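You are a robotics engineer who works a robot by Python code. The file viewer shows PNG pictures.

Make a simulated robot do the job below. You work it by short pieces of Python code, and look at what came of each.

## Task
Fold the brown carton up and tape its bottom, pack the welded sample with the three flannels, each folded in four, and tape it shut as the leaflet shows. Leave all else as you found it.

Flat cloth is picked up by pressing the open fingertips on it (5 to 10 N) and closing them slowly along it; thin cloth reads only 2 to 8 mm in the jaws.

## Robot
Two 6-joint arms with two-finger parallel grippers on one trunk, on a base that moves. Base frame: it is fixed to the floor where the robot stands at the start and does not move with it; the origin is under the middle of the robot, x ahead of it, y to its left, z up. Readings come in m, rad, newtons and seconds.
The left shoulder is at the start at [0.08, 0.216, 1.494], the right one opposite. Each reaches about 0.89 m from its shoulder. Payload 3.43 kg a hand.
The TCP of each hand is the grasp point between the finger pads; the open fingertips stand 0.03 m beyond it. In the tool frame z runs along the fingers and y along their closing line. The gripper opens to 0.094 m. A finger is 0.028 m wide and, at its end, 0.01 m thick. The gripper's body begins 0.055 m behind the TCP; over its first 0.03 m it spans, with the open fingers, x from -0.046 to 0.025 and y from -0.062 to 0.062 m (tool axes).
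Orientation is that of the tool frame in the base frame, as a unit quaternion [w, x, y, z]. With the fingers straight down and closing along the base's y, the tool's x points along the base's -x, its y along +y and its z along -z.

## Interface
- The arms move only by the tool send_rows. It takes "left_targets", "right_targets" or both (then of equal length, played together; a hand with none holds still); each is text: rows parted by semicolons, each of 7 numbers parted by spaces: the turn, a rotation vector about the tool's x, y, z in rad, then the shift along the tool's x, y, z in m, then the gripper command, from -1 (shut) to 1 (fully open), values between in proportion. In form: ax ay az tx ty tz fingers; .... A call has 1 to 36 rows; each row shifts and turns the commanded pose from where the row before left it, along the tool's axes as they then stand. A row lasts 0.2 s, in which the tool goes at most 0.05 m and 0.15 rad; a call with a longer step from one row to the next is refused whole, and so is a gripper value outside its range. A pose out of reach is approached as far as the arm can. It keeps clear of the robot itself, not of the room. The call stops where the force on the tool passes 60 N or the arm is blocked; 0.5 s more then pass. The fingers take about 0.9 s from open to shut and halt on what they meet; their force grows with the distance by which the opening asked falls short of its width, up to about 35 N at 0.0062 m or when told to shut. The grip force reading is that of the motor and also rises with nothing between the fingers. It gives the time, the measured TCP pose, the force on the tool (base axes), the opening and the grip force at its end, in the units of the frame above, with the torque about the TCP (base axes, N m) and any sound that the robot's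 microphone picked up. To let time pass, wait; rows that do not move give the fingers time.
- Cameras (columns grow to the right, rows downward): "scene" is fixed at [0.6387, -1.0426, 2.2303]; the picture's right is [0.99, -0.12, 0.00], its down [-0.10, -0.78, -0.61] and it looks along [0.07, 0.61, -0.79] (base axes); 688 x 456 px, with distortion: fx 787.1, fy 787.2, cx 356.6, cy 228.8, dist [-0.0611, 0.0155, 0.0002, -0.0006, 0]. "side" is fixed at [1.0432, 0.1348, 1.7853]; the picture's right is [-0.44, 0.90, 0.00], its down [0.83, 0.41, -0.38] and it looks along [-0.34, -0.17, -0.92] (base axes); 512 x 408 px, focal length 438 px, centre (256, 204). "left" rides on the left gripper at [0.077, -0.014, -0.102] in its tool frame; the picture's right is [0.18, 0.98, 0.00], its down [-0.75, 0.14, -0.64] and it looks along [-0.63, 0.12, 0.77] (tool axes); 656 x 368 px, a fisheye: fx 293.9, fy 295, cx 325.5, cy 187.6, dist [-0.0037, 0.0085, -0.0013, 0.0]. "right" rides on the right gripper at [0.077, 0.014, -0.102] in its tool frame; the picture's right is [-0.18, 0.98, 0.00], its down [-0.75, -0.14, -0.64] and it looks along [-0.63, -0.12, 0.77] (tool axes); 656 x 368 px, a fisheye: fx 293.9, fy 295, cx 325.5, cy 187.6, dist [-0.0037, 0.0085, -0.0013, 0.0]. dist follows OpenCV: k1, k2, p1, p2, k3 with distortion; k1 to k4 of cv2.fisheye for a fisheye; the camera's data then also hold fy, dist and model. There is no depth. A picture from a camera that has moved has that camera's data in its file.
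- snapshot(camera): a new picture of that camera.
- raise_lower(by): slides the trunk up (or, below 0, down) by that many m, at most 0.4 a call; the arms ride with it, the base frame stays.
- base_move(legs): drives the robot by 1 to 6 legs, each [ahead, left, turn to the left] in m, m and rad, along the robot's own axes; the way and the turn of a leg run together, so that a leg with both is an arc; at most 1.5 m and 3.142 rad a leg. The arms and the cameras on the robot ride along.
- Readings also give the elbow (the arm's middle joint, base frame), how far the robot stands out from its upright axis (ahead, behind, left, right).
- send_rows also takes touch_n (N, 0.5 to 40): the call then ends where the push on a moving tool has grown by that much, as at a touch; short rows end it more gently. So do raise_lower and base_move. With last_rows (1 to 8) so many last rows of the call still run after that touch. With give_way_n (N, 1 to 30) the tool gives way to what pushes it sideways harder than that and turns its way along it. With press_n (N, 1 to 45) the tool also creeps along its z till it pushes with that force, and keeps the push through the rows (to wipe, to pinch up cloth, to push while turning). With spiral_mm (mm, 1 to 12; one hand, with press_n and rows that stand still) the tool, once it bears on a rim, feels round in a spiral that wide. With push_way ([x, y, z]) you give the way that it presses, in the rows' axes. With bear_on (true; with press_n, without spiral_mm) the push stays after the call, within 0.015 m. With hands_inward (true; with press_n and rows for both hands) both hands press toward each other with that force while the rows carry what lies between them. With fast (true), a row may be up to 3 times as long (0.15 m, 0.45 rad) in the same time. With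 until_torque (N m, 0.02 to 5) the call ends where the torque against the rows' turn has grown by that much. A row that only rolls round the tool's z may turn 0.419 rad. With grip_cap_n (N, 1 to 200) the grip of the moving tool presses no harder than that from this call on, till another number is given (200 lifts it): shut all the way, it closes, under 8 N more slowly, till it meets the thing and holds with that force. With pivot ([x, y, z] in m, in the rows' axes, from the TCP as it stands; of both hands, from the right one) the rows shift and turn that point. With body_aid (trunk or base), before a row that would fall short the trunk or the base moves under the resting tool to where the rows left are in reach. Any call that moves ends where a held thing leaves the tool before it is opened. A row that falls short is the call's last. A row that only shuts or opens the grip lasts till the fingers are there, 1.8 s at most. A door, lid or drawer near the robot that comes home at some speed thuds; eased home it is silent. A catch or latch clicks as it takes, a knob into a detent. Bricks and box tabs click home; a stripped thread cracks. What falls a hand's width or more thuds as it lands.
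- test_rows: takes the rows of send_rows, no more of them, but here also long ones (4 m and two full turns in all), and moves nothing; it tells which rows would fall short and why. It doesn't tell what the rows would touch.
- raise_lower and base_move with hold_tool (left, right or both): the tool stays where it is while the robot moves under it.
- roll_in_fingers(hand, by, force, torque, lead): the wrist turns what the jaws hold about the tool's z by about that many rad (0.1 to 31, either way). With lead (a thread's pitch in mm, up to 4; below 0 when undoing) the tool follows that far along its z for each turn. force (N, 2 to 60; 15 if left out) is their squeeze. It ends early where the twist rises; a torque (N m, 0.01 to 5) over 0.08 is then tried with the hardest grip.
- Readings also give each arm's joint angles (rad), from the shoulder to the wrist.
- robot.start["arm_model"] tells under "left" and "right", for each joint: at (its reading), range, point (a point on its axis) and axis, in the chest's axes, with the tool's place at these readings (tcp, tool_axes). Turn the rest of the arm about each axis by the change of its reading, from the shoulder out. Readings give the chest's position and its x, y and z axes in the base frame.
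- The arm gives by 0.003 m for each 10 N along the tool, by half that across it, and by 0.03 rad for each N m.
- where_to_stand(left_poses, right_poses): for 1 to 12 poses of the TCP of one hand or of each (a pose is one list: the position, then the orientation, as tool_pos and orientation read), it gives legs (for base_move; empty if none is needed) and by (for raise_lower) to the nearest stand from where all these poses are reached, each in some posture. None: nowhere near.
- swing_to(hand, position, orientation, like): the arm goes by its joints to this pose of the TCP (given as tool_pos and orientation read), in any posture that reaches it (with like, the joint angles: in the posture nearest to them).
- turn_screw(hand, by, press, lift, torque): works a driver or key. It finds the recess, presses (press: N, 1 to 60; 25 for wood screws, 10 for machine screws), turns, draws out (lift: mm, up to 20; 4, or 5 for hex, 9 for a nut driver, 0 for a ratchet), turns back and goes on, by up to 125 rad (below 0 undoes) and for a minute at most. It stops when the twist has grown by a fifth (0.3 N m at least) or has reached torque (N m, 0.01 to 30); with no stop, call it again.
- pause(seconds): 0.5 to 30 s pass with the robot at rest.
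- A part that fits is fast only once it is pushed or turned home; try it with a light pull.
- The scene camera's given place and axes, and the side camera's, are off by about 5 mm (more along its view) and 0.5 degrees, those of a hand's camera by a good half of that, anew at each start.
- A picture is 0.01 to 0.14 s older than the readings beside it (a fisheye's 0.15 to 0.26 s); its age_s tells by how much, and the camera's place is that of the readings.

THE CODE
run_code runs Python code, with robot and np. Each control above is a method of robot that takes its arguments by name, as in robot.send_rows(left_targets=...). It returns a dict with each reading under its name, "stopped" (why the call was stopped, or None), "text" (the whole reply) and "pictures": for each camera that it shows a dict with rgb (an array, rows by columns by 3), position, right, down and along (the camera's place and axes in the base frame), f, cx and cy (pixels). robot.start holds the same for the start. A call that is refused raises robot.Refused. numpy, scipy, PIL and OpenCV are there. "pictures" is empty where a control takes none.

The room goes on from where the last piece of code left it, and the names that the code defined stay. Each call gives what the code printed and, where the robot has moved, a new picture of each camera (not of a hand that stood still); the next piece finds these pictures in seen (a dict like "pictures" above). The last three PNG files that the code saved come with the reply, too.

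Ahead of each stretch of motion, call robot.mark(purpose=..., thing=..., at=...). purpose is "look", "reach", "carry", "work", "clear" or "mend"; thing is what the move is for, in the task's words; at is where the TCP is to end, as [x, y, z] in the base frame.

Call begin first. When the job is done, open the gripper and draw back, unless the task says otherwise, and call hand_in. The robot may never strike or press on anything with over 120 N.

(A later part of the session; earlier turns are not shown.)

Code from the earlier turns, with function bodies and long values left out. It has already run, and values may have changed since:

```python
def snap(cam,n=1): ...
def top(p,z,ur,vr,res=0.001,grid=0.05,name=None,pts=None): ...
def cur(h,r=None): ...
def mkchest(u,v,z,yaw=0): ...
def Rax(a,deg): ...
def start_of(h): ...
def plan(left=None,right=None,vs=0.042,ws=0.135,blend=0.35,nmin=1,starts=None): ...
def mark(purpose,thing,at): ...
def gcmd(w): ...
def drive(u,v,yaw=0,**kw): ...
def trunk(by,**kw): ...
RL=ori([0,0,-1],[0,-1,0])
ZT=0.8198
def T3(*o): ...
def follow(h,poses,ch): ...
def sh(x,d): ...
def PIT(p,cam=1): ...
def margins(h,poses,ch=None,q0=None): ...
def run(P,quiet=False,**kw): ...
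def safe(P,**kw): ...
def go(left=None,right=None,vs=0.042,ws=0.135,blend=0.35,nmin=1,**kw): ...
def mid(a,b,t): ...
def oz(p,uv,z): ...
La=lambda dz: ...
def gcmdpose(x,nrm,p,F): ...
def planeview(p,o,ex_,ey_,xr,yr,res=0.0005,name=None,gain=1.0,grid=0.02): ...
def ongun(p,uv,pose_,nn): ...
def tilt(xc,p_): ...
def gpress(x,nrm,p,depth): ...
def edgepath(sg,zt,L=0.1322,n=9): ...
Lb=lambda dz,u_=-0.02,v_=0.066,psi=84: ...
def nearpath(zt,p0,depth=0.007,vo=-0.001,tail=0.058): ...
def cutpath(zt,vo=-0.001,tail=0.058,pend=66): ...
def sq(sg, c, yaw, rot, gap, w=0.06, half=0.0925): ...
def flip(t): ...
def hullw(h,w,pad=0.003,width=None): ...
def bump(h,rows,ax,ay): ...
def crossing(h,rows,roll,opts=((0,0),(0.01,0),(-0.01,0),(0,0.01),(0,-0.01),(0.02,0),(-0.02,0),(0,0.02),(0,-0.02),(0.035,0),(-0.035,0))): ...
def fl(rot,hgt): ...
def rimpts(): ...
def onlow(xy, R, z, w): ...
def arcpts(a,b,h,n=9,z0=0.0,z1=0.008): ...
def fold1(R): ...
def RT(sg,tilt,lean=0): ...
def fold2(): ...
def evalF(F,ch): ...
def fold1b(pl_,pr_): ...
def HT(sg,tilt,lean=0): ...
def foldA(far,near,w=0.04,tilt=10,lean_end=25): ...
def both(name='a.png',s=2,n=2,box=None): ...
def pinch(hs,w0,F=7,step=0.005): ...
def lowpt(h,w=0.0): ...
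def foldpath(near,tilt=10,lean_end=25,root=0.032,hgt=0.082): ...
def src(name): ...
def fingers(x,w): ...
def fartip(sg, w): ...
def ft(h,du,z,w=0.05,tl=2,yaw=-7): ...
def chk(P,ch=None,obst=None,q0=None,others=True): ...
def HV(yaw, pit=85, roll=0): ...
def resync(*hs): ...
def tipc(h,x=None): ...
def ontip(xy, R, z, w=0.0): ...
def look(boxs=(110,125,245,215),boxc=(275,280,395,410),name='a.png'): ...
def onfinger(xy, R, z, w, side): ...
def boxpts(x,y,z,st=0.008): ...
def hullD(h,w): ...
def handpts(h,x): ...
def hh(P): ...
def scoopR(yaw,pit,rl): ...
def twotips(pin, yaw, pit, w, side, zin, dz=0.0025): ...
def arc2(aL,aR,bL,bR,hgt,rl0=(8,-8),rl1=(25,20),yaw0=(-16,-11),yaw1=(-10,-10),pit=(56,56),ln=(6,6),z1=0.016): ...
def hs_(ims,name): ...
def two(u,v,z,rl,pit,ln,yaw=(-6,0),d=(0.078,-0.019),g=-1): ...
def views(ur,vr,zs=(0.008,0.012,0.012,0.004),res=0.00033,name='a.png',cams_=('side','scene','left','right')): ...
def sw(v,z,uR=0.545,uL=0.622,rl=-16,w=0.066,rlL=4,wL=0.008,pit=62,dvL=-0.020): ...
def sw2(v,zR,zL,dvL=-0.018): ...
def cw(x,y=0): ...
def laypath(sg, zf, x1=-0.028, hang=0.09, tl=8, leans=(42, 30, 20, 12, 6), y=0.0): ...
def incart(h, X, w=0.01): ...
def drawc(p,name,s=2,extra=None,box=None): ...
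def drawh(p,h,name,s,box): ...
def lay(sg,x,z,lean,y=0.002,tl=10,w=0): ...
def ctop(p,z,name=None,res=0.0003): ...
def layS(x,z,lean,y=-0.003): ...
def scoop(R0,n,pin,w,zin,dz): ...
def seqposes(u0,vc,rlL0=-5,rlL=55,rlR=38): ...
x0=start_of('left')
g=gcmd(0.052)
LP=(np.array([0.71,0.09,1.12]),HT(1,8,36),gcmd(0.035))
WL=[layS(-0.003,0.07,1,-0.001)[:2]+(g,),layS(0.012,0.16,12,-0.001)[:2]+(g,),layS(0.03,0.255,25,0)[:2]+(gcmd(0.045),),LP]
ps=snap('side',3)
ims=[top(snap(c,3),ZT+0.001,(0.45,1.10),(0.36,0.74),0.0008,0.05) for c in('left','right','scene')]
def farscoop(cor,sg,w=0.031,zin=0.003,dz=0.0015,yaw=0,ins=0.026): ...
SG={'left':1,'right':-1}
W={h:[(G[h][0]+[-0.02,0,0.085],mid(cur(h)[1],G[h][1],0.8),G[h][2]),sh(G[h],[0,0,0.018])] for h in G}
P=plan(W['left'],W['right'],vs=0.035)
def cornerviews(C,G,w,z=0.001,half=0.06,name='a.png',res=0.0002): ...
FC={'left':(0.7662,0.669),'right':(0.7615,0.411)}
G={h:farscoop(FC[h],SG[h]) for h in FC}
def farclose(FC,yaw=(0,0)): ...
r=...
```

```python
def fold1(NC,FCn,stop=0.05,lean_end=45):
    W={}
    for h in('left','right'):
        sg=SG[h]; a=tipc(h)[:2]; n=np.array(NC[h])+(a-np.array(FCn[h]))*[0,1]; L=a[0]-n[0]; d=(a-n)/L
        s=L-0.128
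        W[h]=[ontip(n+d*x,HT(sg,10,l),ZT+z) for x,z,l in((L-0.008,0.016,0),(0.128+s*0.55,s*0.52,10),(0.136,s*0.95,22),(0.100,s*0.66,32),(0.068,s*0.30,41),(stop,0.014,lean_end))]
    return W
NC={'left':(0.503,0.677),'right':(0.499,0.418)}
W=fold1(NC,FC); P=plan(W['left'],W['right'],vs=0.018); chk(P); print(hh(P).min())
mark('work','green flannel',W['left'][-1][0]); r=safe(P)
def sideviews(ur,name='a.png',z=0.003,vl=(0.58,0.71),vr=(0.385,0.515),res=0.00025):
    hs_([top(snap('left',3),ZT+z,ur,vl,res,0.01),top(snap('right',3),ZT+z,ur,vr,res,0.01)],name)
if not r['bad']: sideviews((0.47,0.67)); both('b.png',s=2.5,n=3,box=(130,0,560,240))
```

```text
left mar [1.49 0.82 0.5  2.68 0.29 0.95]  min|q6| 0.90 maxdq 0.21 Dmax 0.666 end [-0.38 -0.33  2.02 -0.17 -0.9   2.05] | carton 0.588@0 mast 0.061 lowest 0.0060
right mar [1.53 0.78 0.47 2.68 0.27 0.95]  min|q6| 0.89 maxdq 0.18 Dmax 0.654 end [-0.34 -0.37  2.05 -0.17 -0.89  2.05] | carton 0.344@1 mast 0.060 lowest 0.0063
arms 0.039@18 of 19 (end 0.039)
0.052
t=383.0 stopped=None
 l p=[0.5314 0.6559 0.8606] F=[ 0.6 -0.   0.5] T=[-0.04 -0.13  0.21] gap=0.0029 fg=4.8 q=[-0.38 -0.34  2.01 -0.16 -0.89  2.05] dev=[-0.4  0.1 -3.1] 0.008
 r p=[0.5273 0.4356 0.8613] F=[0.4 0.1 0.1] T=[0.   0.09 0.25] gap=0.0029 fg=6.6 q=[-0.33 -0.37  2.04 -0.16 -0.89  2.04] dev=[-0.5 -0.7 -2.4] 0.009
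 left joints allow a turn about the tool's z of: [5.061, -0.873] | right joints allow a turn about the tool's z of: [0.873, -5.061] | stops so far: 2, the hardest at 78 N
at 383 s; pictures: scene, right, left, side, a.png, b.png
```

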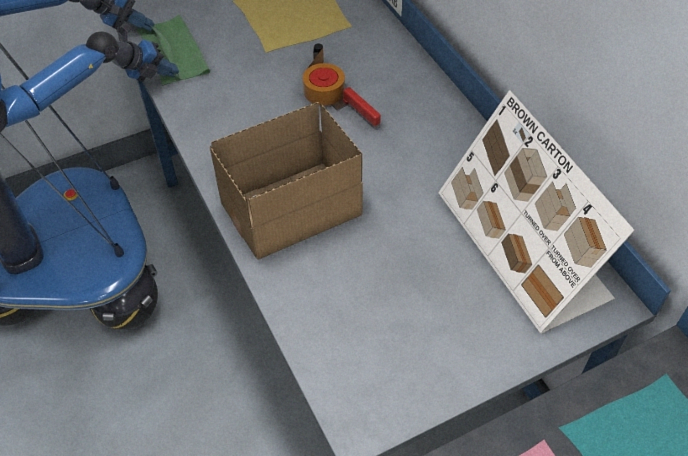

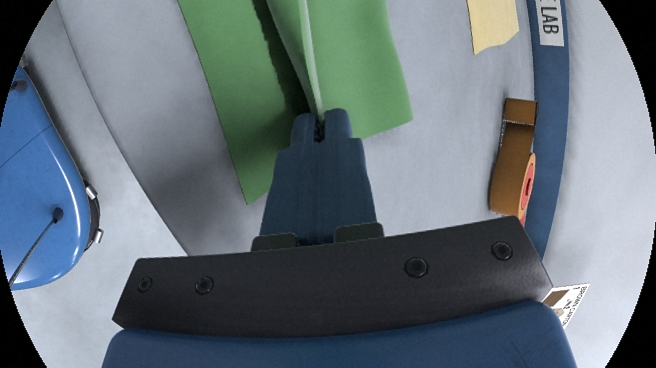

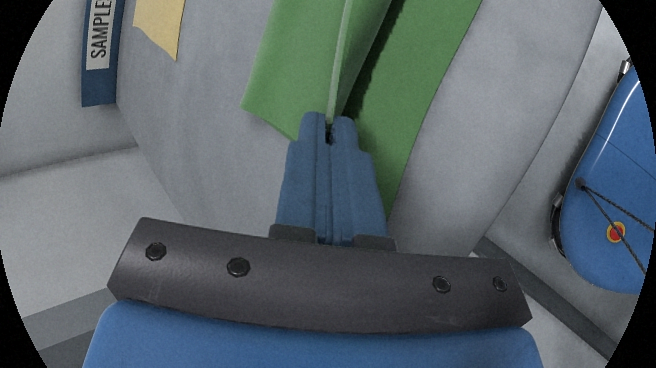

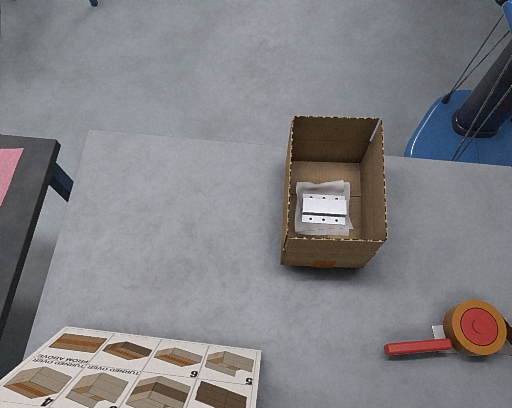

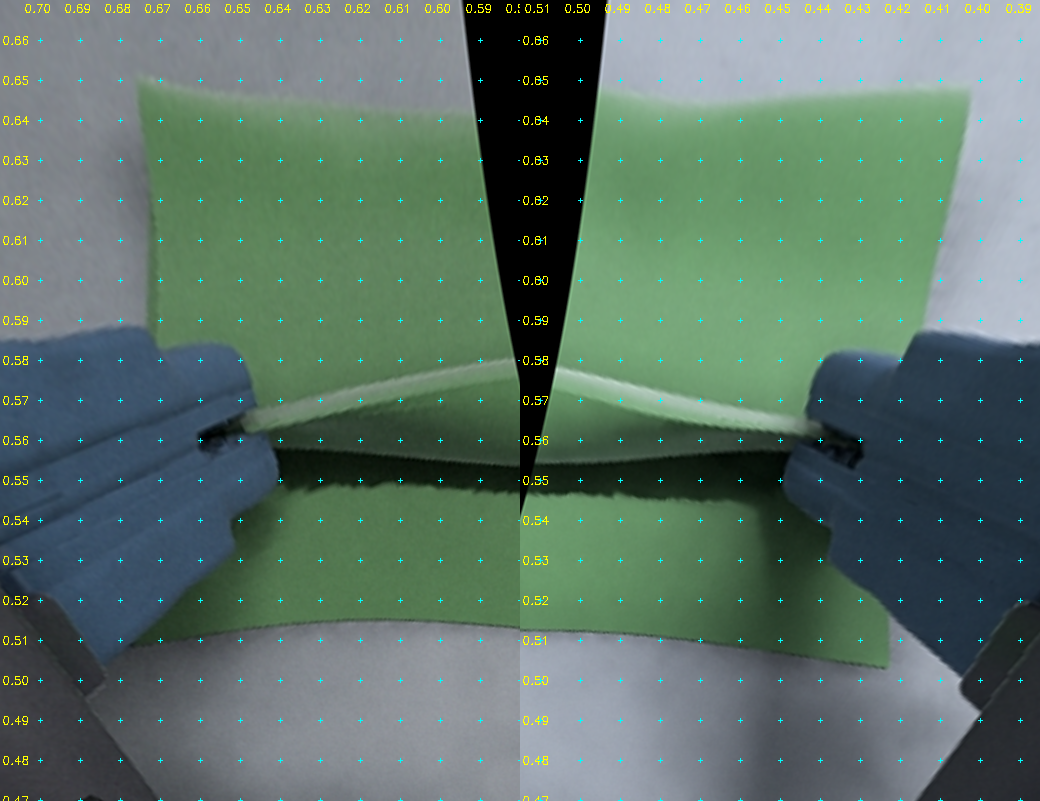

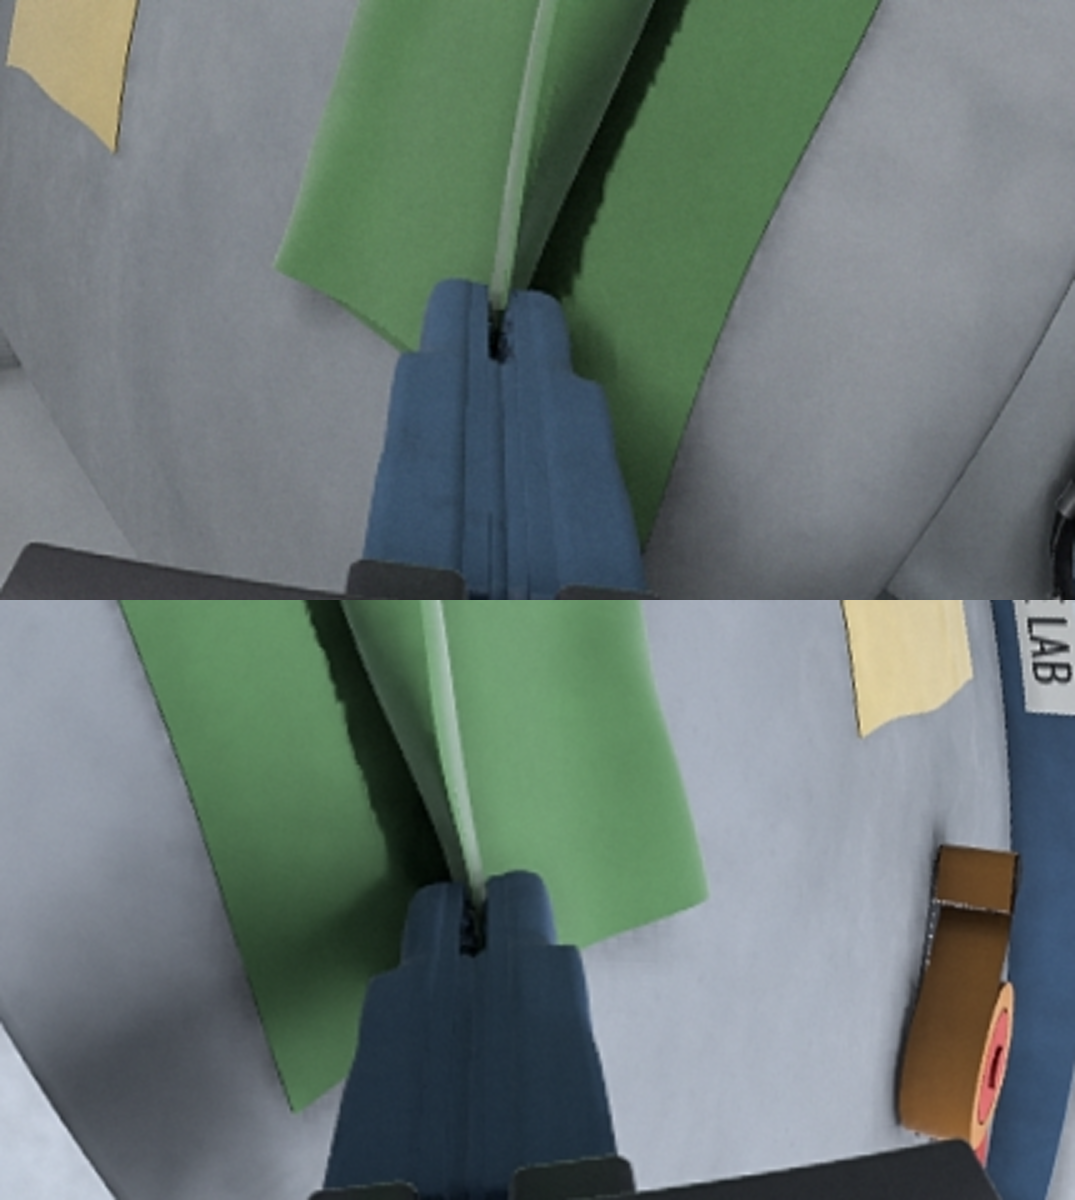

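```python
pc=snap('scene',6); top(pc,ZT+0.005,(0.47,0.68),(0.38,0.70),0.0003,0.01,'a.png')
pr=snap('right',3)
print(T3([(pr,(413,121)),(pc,(210,71))]) if False else '', oz(pr,(413,121),ZT+0.006),oz(pr,(413,121),ZT+0.010),oz(pr,(247,204),ZT+0.001))
```

```text
[0.6426 0.403  0.8258] [0.637  0.4059 0.8298] [0.5038 0.4225 0.8208]
at 383 s; pictures: a.png
```

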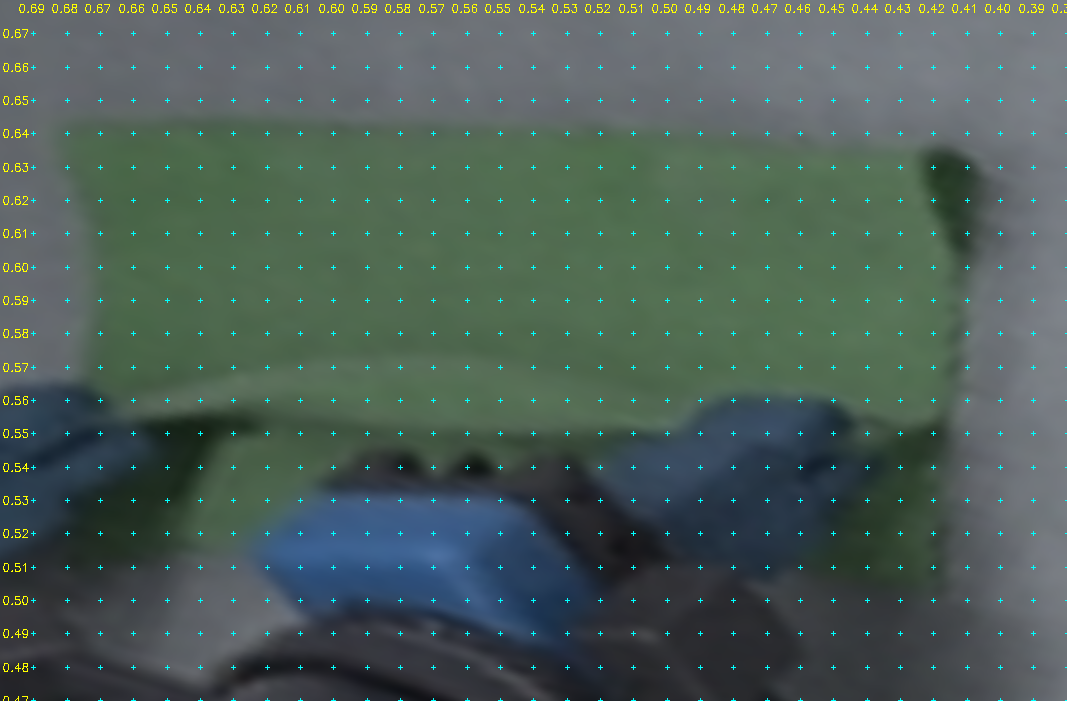

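```python
resync()
W={h:[sh(start_of(h)[:2]+(-1,),[-0.014 if h=='left' else -0.011,0,0.005])] for h in SG}
r=go(W['left'],W['right'],vs=0.01,quiet=True)
W={h:[sh(start_of(h)[:2]+(gcmd(0.016),),[-0.006,0,0.003])] for h in SG}
mark('clear','green flannel',W['left'][0][0])
if not r['bad']: r=go(W['left'],W['right'],nmin=3)
sideviews((0.47,0.67)); both('b.png',s=2.5,n=3,box=(130,0,560,240))
```

```text
t=385.0 stopped=None
 l p=[0.5111 0.6563 0.8679] F=[-0.3  0.4  0.4] T=[-0.06 -0.05 -0.04] gap=0.0158 fg=0.0 q=[-0.41 -0.39  2.08 -0.19 -0.91  2.08] dev=[-0.3  0.4 -0.7] 0.007
 r p=[0.5105 0.4356 0.8694] F=[-1.2 -0.8  0.6] T=[ 0.08 -0.01 -0.07] gap=0.0158 fg=0.1 q=[-0.36 -0.42  2.1  -0.19 -0.9   2.08] dev=[0.3 0.  0.1] 0.008
 left joints allow a turn about the tool's z of: [5.061, -0.873] | right joints allow a turn about the tool's z of: [0.873, -5.061] | stops so far: 2, the hardest at 78 N
at 385 s; pictures: scene, right, left, side, a.png, b.png
```

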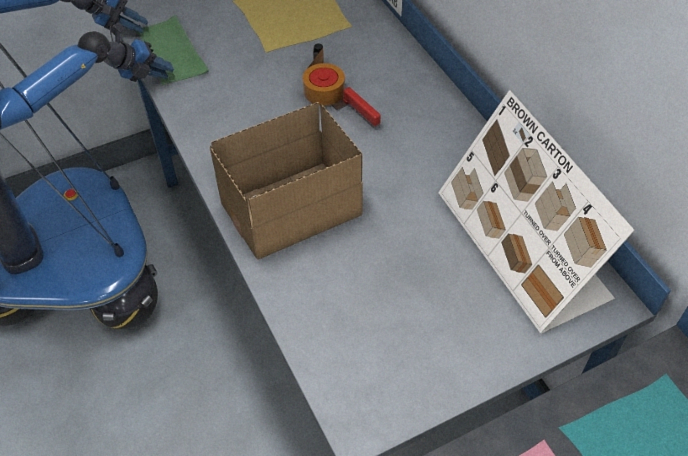

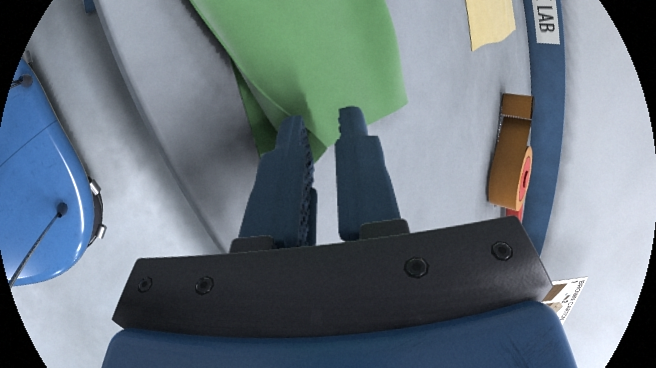

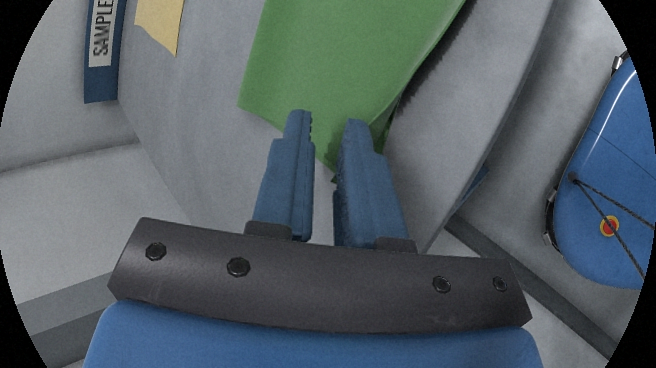

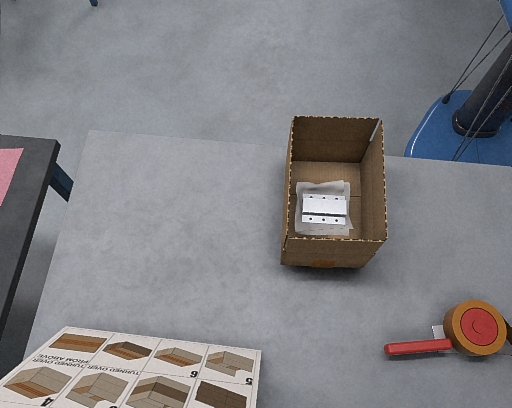

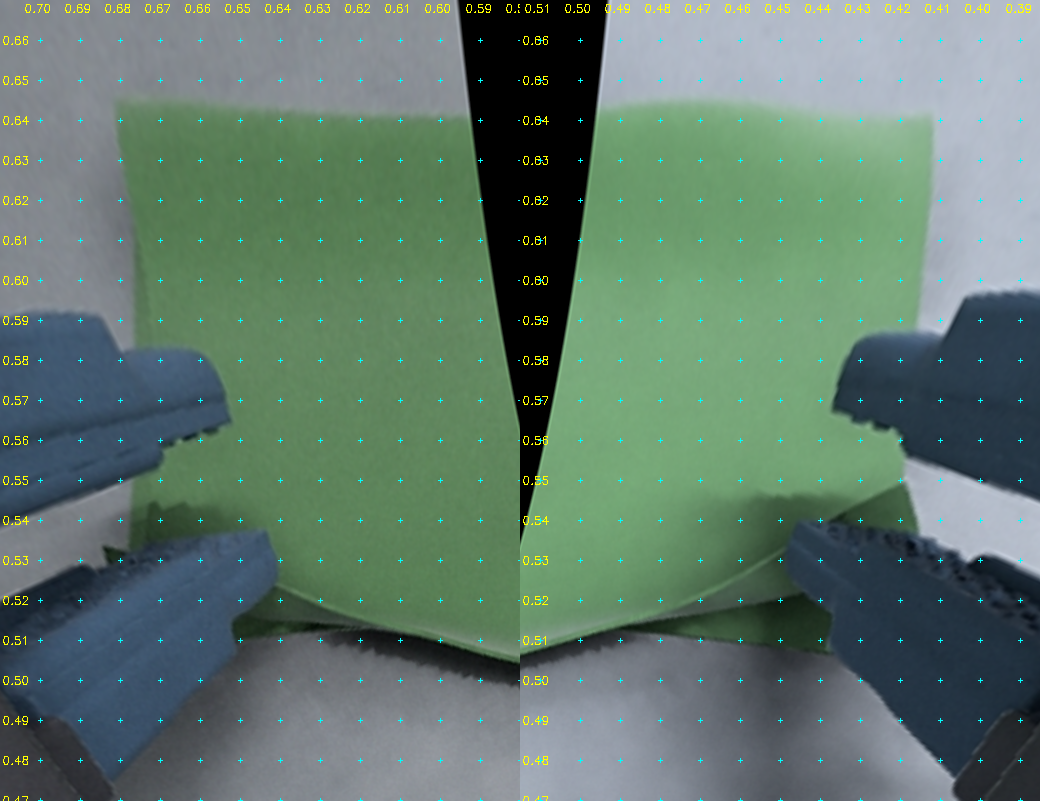

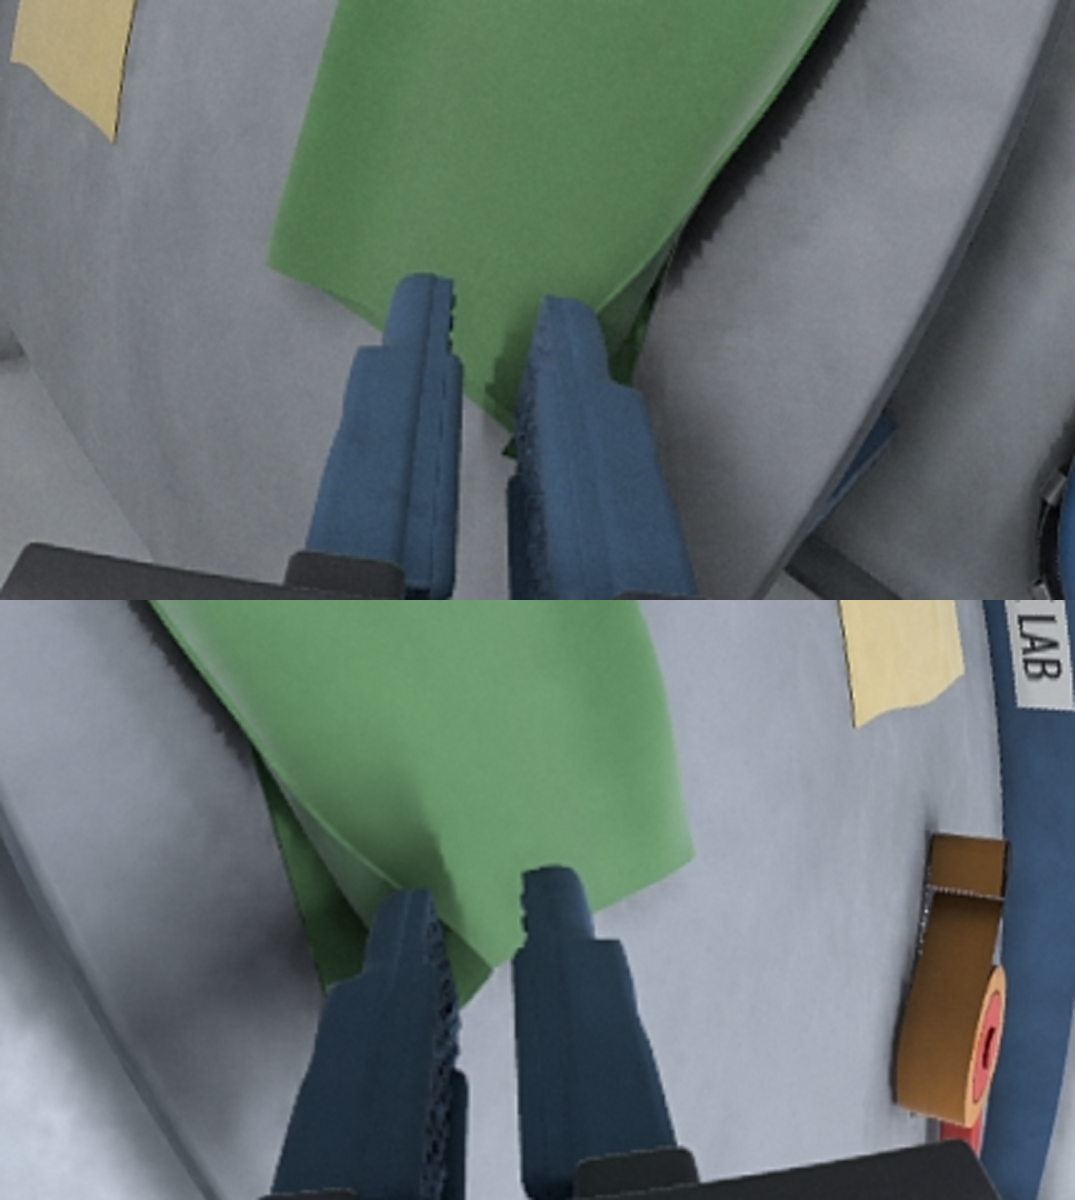

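```python
W={h:[sh(start_of(h)[:2]+(gcmd(0.02),),[-0.022,0,0.0]),sh(start_of(h)[:2]+(gcmd(0.028),),[-0.036,0,0.016])] for h in SG}
r=go(W['left'],W['right'],vs=0.016)
sideviews((0.47,0.67),z=0.004)
def g2R(cor,yaw,w=0.031,zin=0.0045,dz=0.0025,ins=0.026,off=0.013,pit=56):
    Rz=Rax('z',yaw); eu=Rz[:2,0]; ev=Rz[:2,1]; R0=Rz@PIT(pit)
    return scoop(R0,-ev,np.array(cor)+ev*ins+eu*(off+0.014*np.sin(np.radians(pit))),w,ZT+zin,dz)
def g2L(cor,yaw,rl,w=0.034,zin=0.005,dz=0.003,ins=0.027,off=0.013):
    Rz=Rax('z',yaw); eu=Rz[:2,0]; ev=Rz[:2,1]
    return scoop(Rz@Rax('u',-rl)@RL,eu,np.array(cor)-eu*ins+ev*off,w,ZT+zin,dz)
for rl in(-15,-8,0,8):
    for cz in(1.363,1.39):
        print(rl,cz,[follow('left',[g2L((0.630,0.412),0,rl,w,dz=d)[:2]],mkchest(0.0904,0.547,cz,0.0195))[0].__round__(2) for w,d in((0.034,0.003),(0.013,0.002))])
```

```text
t=386.3 stopped=None
 l p=[0.4756 0.6559 0.8844] F=[ 0.1 -0.5 -0.3] T=[ 0.14 -0.16  0.1 ] gap=0.0278 fg=0.0 q=[-0.48 -0.48  2.18 -0.25 -0.94  2.17] dev=[ 0.2  0.  -0.2] 0.007
 r p=[0.4742 0.4356 0.8851] F=[ 1.2  0.3 -0.2] T=[ 0.12 -0.   -0.04] gap=0.0277 fg=0.0 q=[-0.44 -0.52  2.21 -0.26 -0.92  2.17] dev=[-0.1 -0.  -0.2] 0.006
 left joints allow a turn about the tool's z of: [5.061, -0.698] | right joints allow a turn about the tool's z of: [0.698, -5.061] | stops so far: 2, the hardest at 78 N
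-15 1.363 [-9, -9]
-15 1.39 [-9, -9]
-8 1.363 [np.float64(0.09), np.float64(0.1)]
-8 1.39 [-9, -9]
0 1.363 [np.float64(0.27), np.float64(0.28)]
0 1.39 [np.float64(0.14), np.float64(0.15)]
8 1.363 [np.float64(0.43), np.float64(0.41)]
8 1.39 [np.float64(0.3), np.float64(0.31)]
at 386 s; pictures: scene, right, left, side, a.png
```

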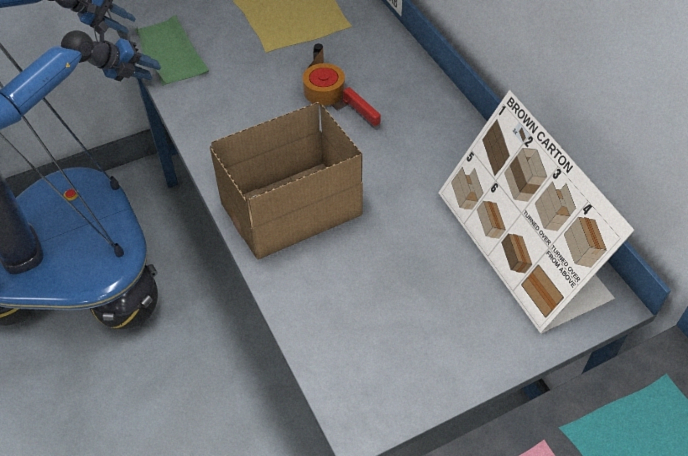

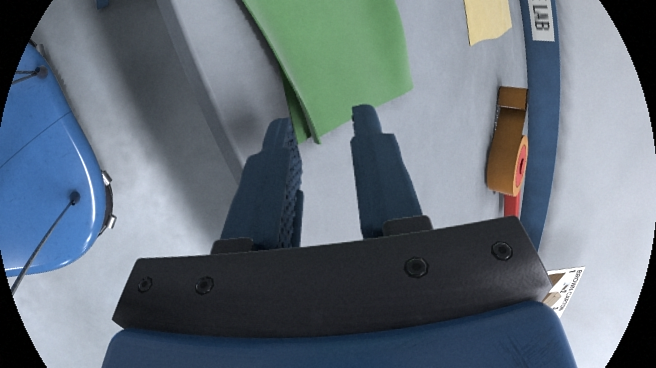

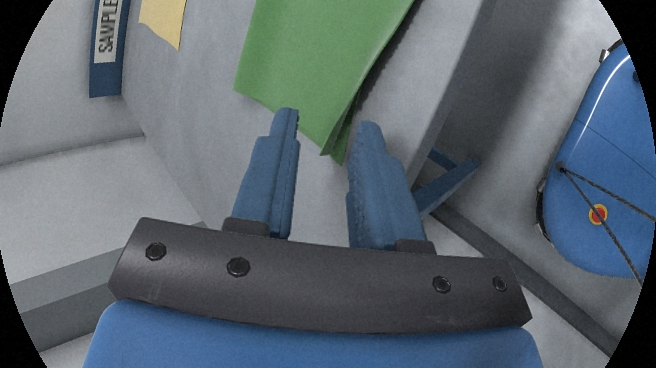

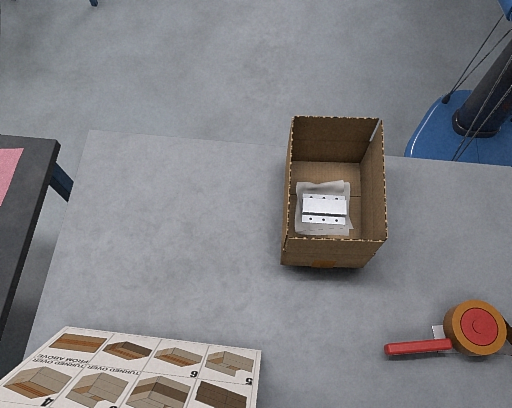

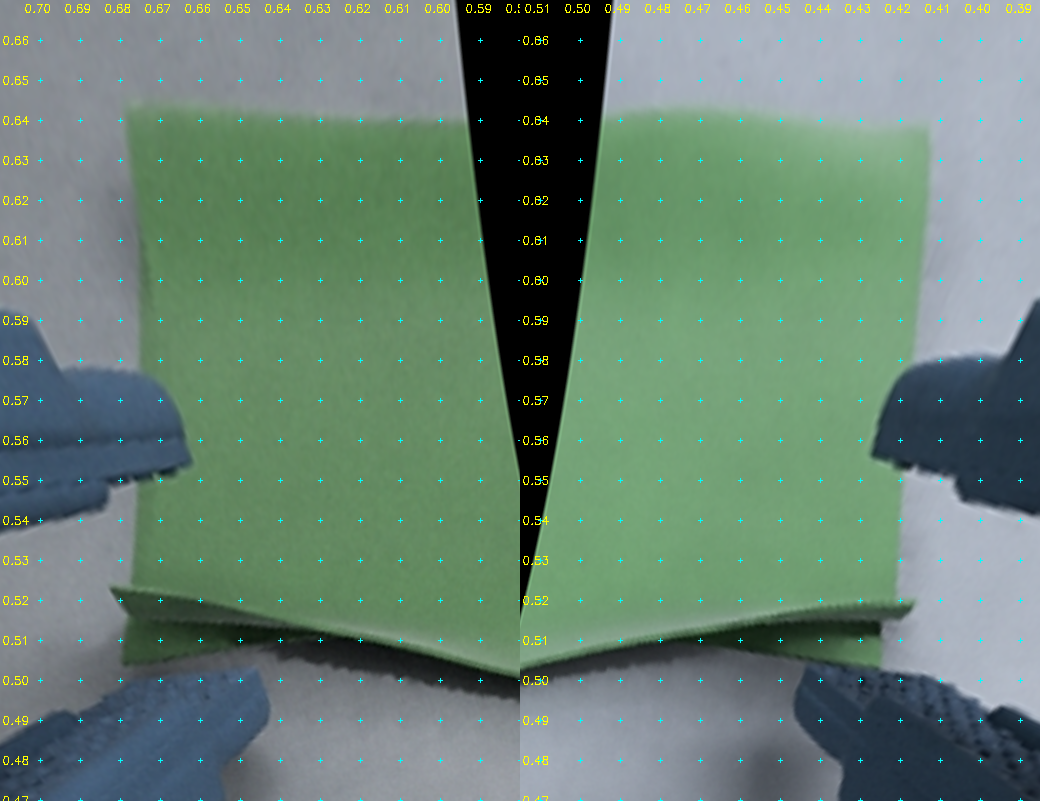

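```python
resync()
CR=np.array([0.503,0.4235]); CS=np.array([0.6305,0.413])
GR=g2R(CR,-4,off=0.018); GL=g2L(CS,0,3,off=0.006)
print(hh({'left':[GL],'right':[GR]}),hh({'left':[g2L(CS,0,3,0.013,dz=0.002,off=0.006)],'right':[g2R(CR,-4,0.013,off=0.018)]}))
cl=cur('left'); cr=cur('right')
WL=[(np.array([0.53,0.62,0.93]),mid(cl[1],GL[1],0.3),gcmd(0.034)),(np.array([0.615,0.50,0.925]),mid(cl[1],GL[1],0.85),gcmd(0.034)),sh(GL,[0.002,0.004,0.04]),sh(GL,[0,0,0.02])]
WR=[(np.array([0.485,0.41,0.90]),mid(cr[1],GR[1],0.65),gcmd(0.031)),sh(GR,[0,0,0.028]),sh(GR,[0,0,0.016])]
P=plan(WL,WR,vs=0.03); chk(P); print(hh(P))
mark('reach','green flannel',GR[0]); r=safe(P)
def f2views(GL,GR,CR,CS,wl=0.034,wr=0.031):
    pts=[X for f in fingers(GL,wl) for X in f[[0,3]]]+[f[f[:,2].argmin()] for f in fingers(GR,wr)]
    ur=(CR[0]-0.03,CS[0]+0.03); vr=(CR[1]-0.05,CR[1]+0.06)
    hs_([top(snap('left',3),ZT+0.004,ur,vr,0.0002,0.01,pts=pts),top(snap('right',3),ZT+0.003,ur,vr,0.0002,0.01,pts=pts)],'a.png')
if not r['bad']: f2views(GL,GR,CR,CS)
```

```text
[0.032] [0.026]
left mar [1.24 0.71 0.36 2.63 0.17 0.81]  min|q6| 1.01 maxdq 0.19 Dmax 0.644 end [-0.63  0.69  0.91  0.09 -1.63  2.19] | carton 0.347@13 mast 0.060 lowest 0.0222
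right mar [1.44 0.64 0.3  2.62 0.73 0.89]  min|q6| 0.94 maxdq 0.18 Dmax 0.403 end [-0.37 -0.3   2.1  -0.21 -1.24  0.49] | carton 0.359@8 mast 0.073 lowest 0.0181
arms 0.017@13 of 14 (end 0.017)
[0.052 0.044 0.06  0.084 0.079 0.082 0.071 0.068 0.057 0.038 0.038 0.036 0.033 0.032]
t=389.6 stopped=None
 l p=[0.6225 0.4202 0.8751] F=[-0.3 -0.3  0.7] T=[ 0.11 -0.19  0.17] gap=0.0347 fg=0.2 q=[-0.63  0.69  0.91  0.09 -1.64  2.19] dev=[-0.3 -0.3  1.1] 0.003
 r p=[0.5164 0.4311 0.8721] F=[-2.4 -1.7  1. ] T=[ 0.22 -0.07  0.26] gap=0.0307 fg=0.0 q=[-0.38 -0.3   2.11 -0.21 -1.25  0.5 ] dev=[ 0.  -0.2  0.4] 0.003
 left joints allow a turn about the tool's z of: [5.061, -0.698] | right joints allow a turn about the tool's z of: [2.443, -3.491] | stops so far: 2, the hardest at 78 N
at 390 s; pictures: scene, right, left, side, a.png
```

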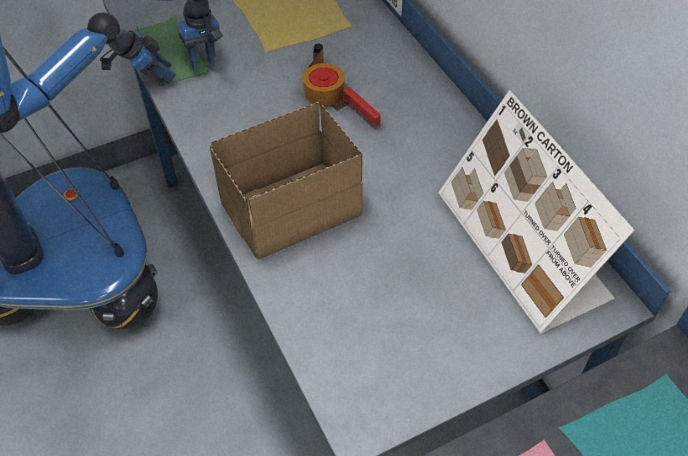

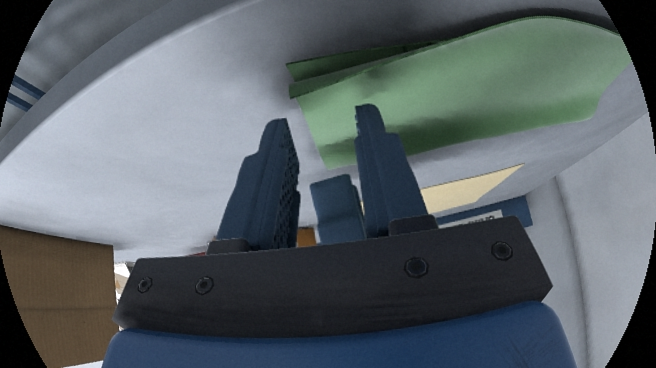

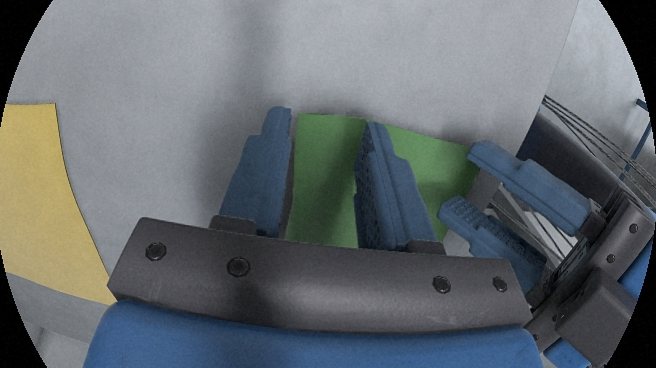

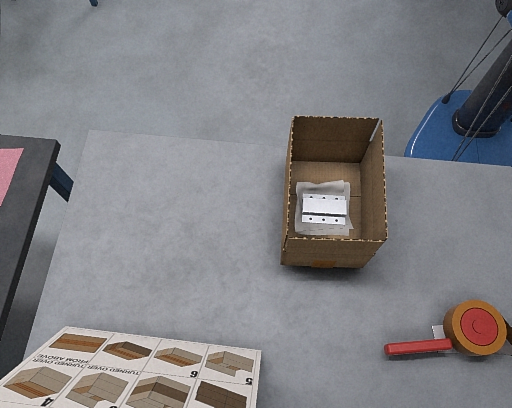

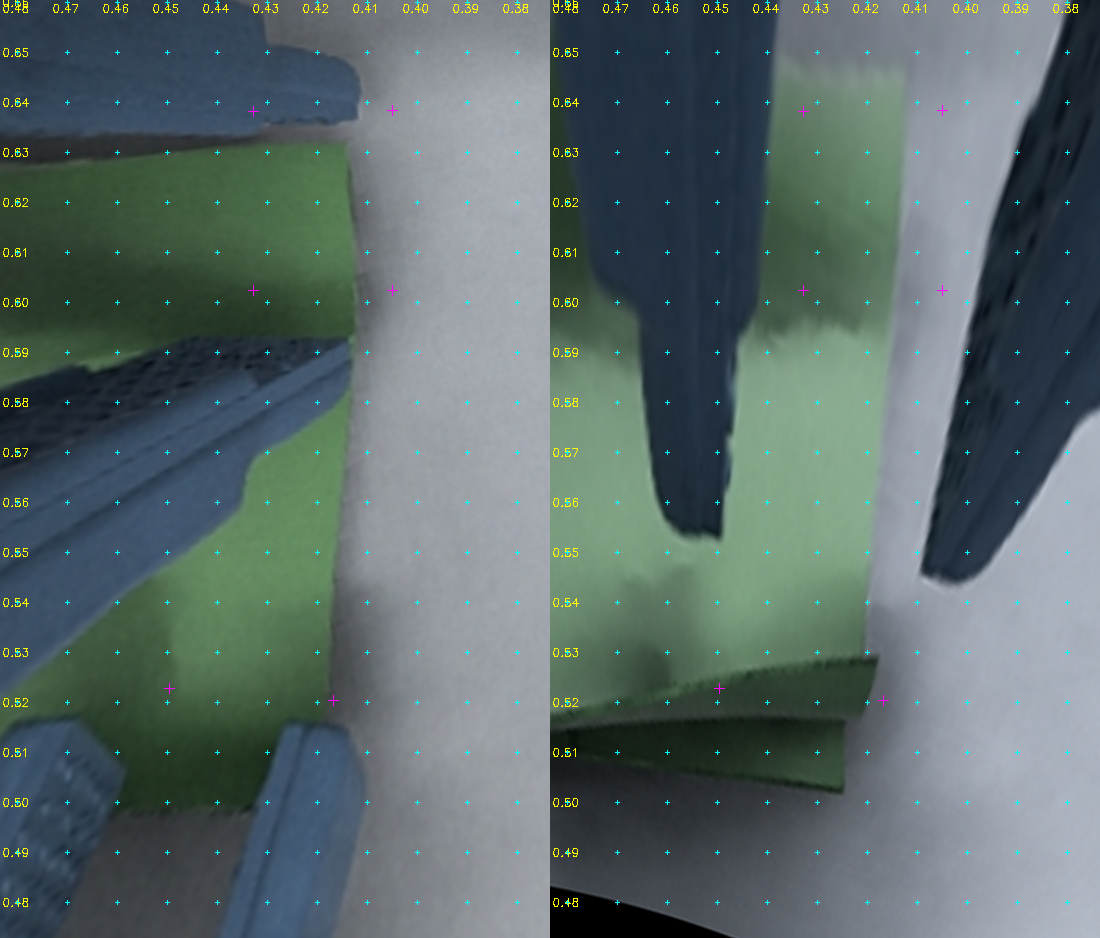

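```python
import inspect,types
names=['g2L','g2R','scoop','two','sw','sw2','twotips','f2views','plan','run','go','chk','hh','mark','report','views','top','snap','both','cur','tipc','fingers','lay','laypath','incart','fold1','farscoop','farclose','safe','test','resync','drive','trunk','sh','gcmd','ontip','onfinger','HV','sideviews','cornerviews']
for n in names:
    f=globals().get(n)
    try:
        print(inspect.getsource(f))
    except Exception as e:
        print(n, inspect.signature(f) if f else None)
print(CS,CR)
print(GL,GR)
print(cur('left'),cur('right'))
```

```text
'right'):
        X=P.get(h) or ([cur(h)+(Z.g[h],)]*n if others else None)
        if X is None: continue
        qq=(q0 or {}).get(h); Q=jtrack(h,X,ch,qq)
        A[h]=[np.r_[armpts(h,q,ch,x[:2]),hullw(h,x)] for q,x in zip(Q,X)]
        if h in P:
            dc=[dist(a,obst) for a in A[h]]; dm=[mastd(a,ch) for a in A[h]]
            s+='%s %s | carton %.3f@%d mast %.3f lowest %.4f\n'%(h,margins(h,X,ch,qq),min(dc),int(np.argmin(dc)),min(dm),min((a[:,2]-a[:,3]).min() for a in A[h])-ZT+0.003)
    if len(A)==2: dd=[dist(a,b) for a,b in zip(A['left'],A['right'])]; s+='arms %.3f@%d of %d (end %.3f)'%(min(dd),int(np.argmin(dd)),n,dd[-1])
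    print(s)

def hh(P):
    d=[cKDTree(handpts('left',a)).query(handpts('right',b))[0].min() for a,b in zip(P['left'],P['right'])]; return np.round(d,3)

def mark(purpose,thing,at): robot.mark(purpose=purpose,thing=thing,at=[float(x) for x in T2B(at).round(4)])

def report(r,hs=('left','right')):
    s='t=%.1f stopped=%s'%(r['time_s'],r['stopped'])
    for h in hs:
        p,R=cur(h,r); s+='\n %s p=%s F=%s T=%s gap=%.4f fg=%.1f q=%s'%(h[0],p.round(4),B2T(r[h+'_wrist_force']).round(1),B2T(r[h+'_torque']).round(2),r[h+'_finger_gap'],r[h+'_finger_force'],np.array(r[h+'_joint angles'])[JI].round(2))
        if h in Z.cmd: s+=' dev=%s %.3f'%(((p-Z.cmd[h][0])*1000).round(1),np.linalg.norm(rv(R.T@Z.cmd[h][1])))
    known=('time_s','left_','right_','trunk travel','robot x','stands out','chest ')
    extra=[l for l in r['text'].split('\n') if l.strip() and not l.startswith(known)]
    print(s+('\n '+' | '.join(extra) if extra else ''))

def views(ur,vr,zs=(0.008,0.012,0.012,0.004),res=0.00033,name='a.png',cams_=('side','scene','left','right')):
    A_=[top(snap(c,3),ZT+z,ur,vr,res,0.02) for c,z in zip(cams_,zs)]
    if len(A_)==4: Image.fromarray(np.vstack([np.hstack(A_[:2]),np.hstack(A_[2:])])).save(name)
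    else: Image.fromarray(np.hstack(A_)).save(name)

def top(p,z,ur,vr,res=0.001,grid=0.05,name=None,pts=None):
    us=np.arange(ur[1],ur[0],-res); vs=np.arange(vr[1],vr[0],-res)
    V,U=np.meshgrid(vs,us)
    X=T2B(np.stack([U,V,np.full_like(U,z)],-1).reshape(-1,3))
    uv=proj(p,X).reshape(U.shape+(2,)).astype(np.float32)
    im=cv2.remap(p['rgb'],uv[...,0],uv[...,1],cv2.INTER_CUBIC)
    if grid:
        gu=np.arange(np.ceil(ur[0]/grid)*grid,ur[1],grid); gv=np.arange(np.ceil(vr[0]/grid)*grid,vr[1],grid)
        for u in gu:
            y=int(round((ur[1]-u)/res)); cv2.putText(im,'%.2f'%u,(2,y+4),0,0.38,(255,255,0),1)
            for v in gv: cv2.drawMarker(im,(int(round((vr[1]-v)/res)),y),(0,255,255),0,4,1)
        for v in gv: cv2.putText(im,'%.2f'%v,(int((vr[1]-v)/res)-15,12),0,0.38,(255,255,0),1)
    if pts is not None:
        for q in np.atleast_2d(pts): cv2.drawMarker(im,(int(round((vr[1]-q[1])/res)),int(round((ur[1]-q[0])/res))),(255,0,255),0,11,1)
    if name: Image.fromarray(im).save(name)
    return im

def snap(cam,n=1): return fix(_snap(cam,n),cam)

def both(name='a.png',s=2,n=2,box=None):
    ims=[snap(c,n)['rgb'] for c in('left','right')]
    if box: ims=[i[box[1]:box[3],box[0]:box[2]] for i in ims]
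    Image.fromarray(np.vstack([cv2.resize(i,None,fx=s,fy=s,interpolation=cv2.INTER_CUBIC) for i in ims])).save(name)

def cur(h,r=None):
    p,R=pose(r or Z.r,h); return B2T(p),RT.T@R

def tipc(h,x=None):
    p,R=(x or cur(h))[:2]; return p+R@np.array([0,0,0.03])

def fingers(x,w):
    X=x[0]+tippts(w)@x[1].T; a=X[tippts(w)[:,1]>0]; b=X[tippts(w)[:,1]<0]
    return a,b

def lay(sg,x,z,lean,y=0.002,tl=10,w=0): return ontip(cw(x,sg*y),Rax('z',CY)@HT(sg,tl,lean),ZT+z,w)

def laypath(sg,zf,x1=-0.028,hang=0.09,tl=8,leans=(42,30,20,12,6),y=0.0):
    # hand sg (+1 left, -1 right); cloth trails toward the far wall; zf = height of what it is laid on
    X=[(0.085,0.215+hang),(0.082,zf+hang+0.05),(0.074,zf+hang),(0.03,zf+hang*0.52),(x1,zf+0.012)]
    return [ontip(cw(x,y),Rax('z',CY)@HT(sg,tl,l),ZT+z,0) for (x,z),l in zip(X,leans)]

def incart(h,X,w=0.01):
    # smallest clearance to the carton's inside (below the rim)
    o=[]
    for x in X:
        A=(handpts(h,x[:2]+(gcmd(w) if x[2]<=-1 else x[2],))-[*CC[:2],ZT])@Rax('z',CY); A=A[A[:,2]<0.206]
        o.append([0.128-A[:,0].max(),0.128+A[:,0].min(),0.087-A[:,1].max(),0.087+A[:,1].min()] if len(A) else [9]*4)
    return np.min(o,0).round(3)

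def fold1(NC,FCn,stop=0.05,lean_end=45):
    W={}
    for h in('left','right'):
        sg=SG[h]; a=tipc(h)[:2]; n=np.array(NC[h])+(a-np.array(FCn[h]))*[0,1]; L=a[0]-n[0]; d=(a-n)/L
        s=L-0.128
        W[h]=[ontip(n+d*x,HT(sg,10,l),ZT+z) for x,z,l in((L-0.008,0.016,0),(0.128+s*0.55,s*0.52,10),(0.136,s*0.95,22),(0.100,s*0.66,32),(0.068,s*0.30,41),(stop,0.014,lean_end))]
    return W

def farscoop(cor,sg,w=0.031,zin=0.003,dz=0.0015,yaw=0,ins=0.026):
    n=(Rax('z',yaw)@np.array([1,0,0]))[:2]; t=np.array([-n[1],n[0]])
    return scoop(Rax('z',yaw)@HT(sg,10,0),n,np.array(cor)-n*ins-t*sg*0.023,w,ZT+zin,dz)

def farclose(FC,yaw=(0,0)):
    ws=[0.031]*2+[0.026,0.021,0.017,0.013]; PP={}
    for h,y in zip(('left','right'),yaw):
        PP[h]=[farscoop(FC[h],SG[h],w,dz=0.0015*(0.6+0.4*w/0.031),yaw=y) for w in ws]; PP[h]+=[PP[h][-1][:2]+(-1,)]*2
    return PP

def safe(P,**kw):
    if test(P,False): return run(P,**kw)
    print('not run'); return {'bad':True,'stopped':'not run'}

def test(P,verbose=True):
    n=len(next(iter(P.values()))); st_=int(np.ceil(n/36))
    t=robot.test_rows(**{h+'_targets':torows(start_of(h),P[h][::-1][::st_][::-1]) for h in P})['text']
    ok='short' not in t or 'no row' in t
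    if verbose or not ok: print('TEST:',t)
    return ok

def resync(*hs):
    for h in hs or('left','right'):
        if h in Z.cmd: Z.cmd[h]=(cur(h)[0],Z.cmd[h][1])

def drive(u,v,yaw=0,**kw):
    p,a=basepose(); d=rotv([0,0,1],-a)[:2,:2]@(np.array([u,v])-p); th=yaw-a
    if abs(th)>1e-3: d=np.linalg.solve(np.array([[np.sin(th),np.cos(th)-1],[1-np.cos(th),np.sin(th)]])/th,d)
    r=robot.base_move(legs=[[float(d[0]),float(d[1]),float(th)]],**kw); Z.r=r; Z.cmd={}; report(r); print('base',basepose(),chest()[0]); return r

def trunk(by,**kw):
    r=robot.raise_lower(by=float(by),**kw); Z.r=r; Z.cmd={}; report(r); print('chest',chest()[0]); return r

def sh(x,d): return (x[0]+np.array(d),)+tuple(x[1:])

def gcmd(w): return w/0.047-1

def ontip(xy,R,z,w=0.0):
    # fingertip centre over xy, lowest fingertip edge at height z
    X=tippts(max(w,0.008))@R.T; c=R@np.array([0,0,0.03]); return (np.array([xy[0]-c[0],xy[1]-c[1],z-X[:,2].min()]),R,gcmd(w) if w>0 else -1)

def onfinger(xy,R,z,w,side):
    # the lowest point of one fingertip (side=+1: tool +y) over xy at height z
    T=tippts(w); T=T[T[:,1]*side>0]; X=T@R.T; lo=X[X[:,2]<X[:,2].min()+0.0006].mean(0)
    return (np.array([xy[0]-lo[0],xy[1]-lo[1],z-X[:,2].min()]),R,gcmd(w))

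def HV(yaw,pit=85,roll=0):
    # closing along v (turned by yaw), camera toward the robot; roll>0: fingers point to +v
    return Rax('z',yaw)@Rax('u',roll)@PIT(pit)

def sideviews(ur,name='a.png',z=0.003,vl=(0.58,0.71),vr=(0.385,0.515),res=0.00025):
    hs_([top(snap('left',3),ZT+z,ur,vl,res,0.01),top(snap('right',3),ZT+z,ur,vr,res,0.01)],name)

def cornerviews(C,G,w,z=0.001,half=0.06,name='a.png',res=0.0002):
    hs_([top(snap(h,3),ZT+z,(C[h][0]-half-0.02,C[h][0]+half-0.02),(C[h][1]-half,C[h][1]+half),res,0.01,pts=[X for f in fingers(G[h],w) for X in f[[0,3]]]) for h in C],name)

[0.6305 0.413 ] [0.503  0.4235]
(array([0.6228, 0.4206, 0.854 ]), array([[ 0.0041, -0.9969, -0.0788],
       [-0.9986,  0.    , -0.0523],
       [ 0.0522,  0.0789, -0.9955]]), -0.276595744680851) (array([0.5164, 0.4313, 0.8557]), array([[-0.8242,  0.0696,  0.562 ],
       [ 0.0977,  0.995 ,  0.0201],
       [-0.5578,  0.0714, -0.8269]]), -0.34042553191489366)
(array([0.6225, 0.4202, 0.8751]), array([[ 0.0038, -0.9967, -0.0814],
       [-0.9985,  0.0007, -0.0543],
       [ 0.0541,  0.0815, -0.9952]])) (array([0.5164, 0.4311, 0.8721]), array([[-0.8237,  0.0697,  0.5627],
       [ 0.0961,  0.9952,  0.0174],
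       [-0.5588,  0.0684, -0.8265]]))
at 390 s; pictures: none, as the robot has not moved
```

```python
CR=np.array([0.503,0.4205])
GL=g2L(CS,0,3,off=0.006); GR=g2R(CR,-4,off=0.018)
f2views(GL,GR,CR,CS)
both('b.png',2,2)
print(hh({'left':[GL],'right':[GR]}))
```

```text
[0.032]
at 390 s; pictures: a.png, b.png
```

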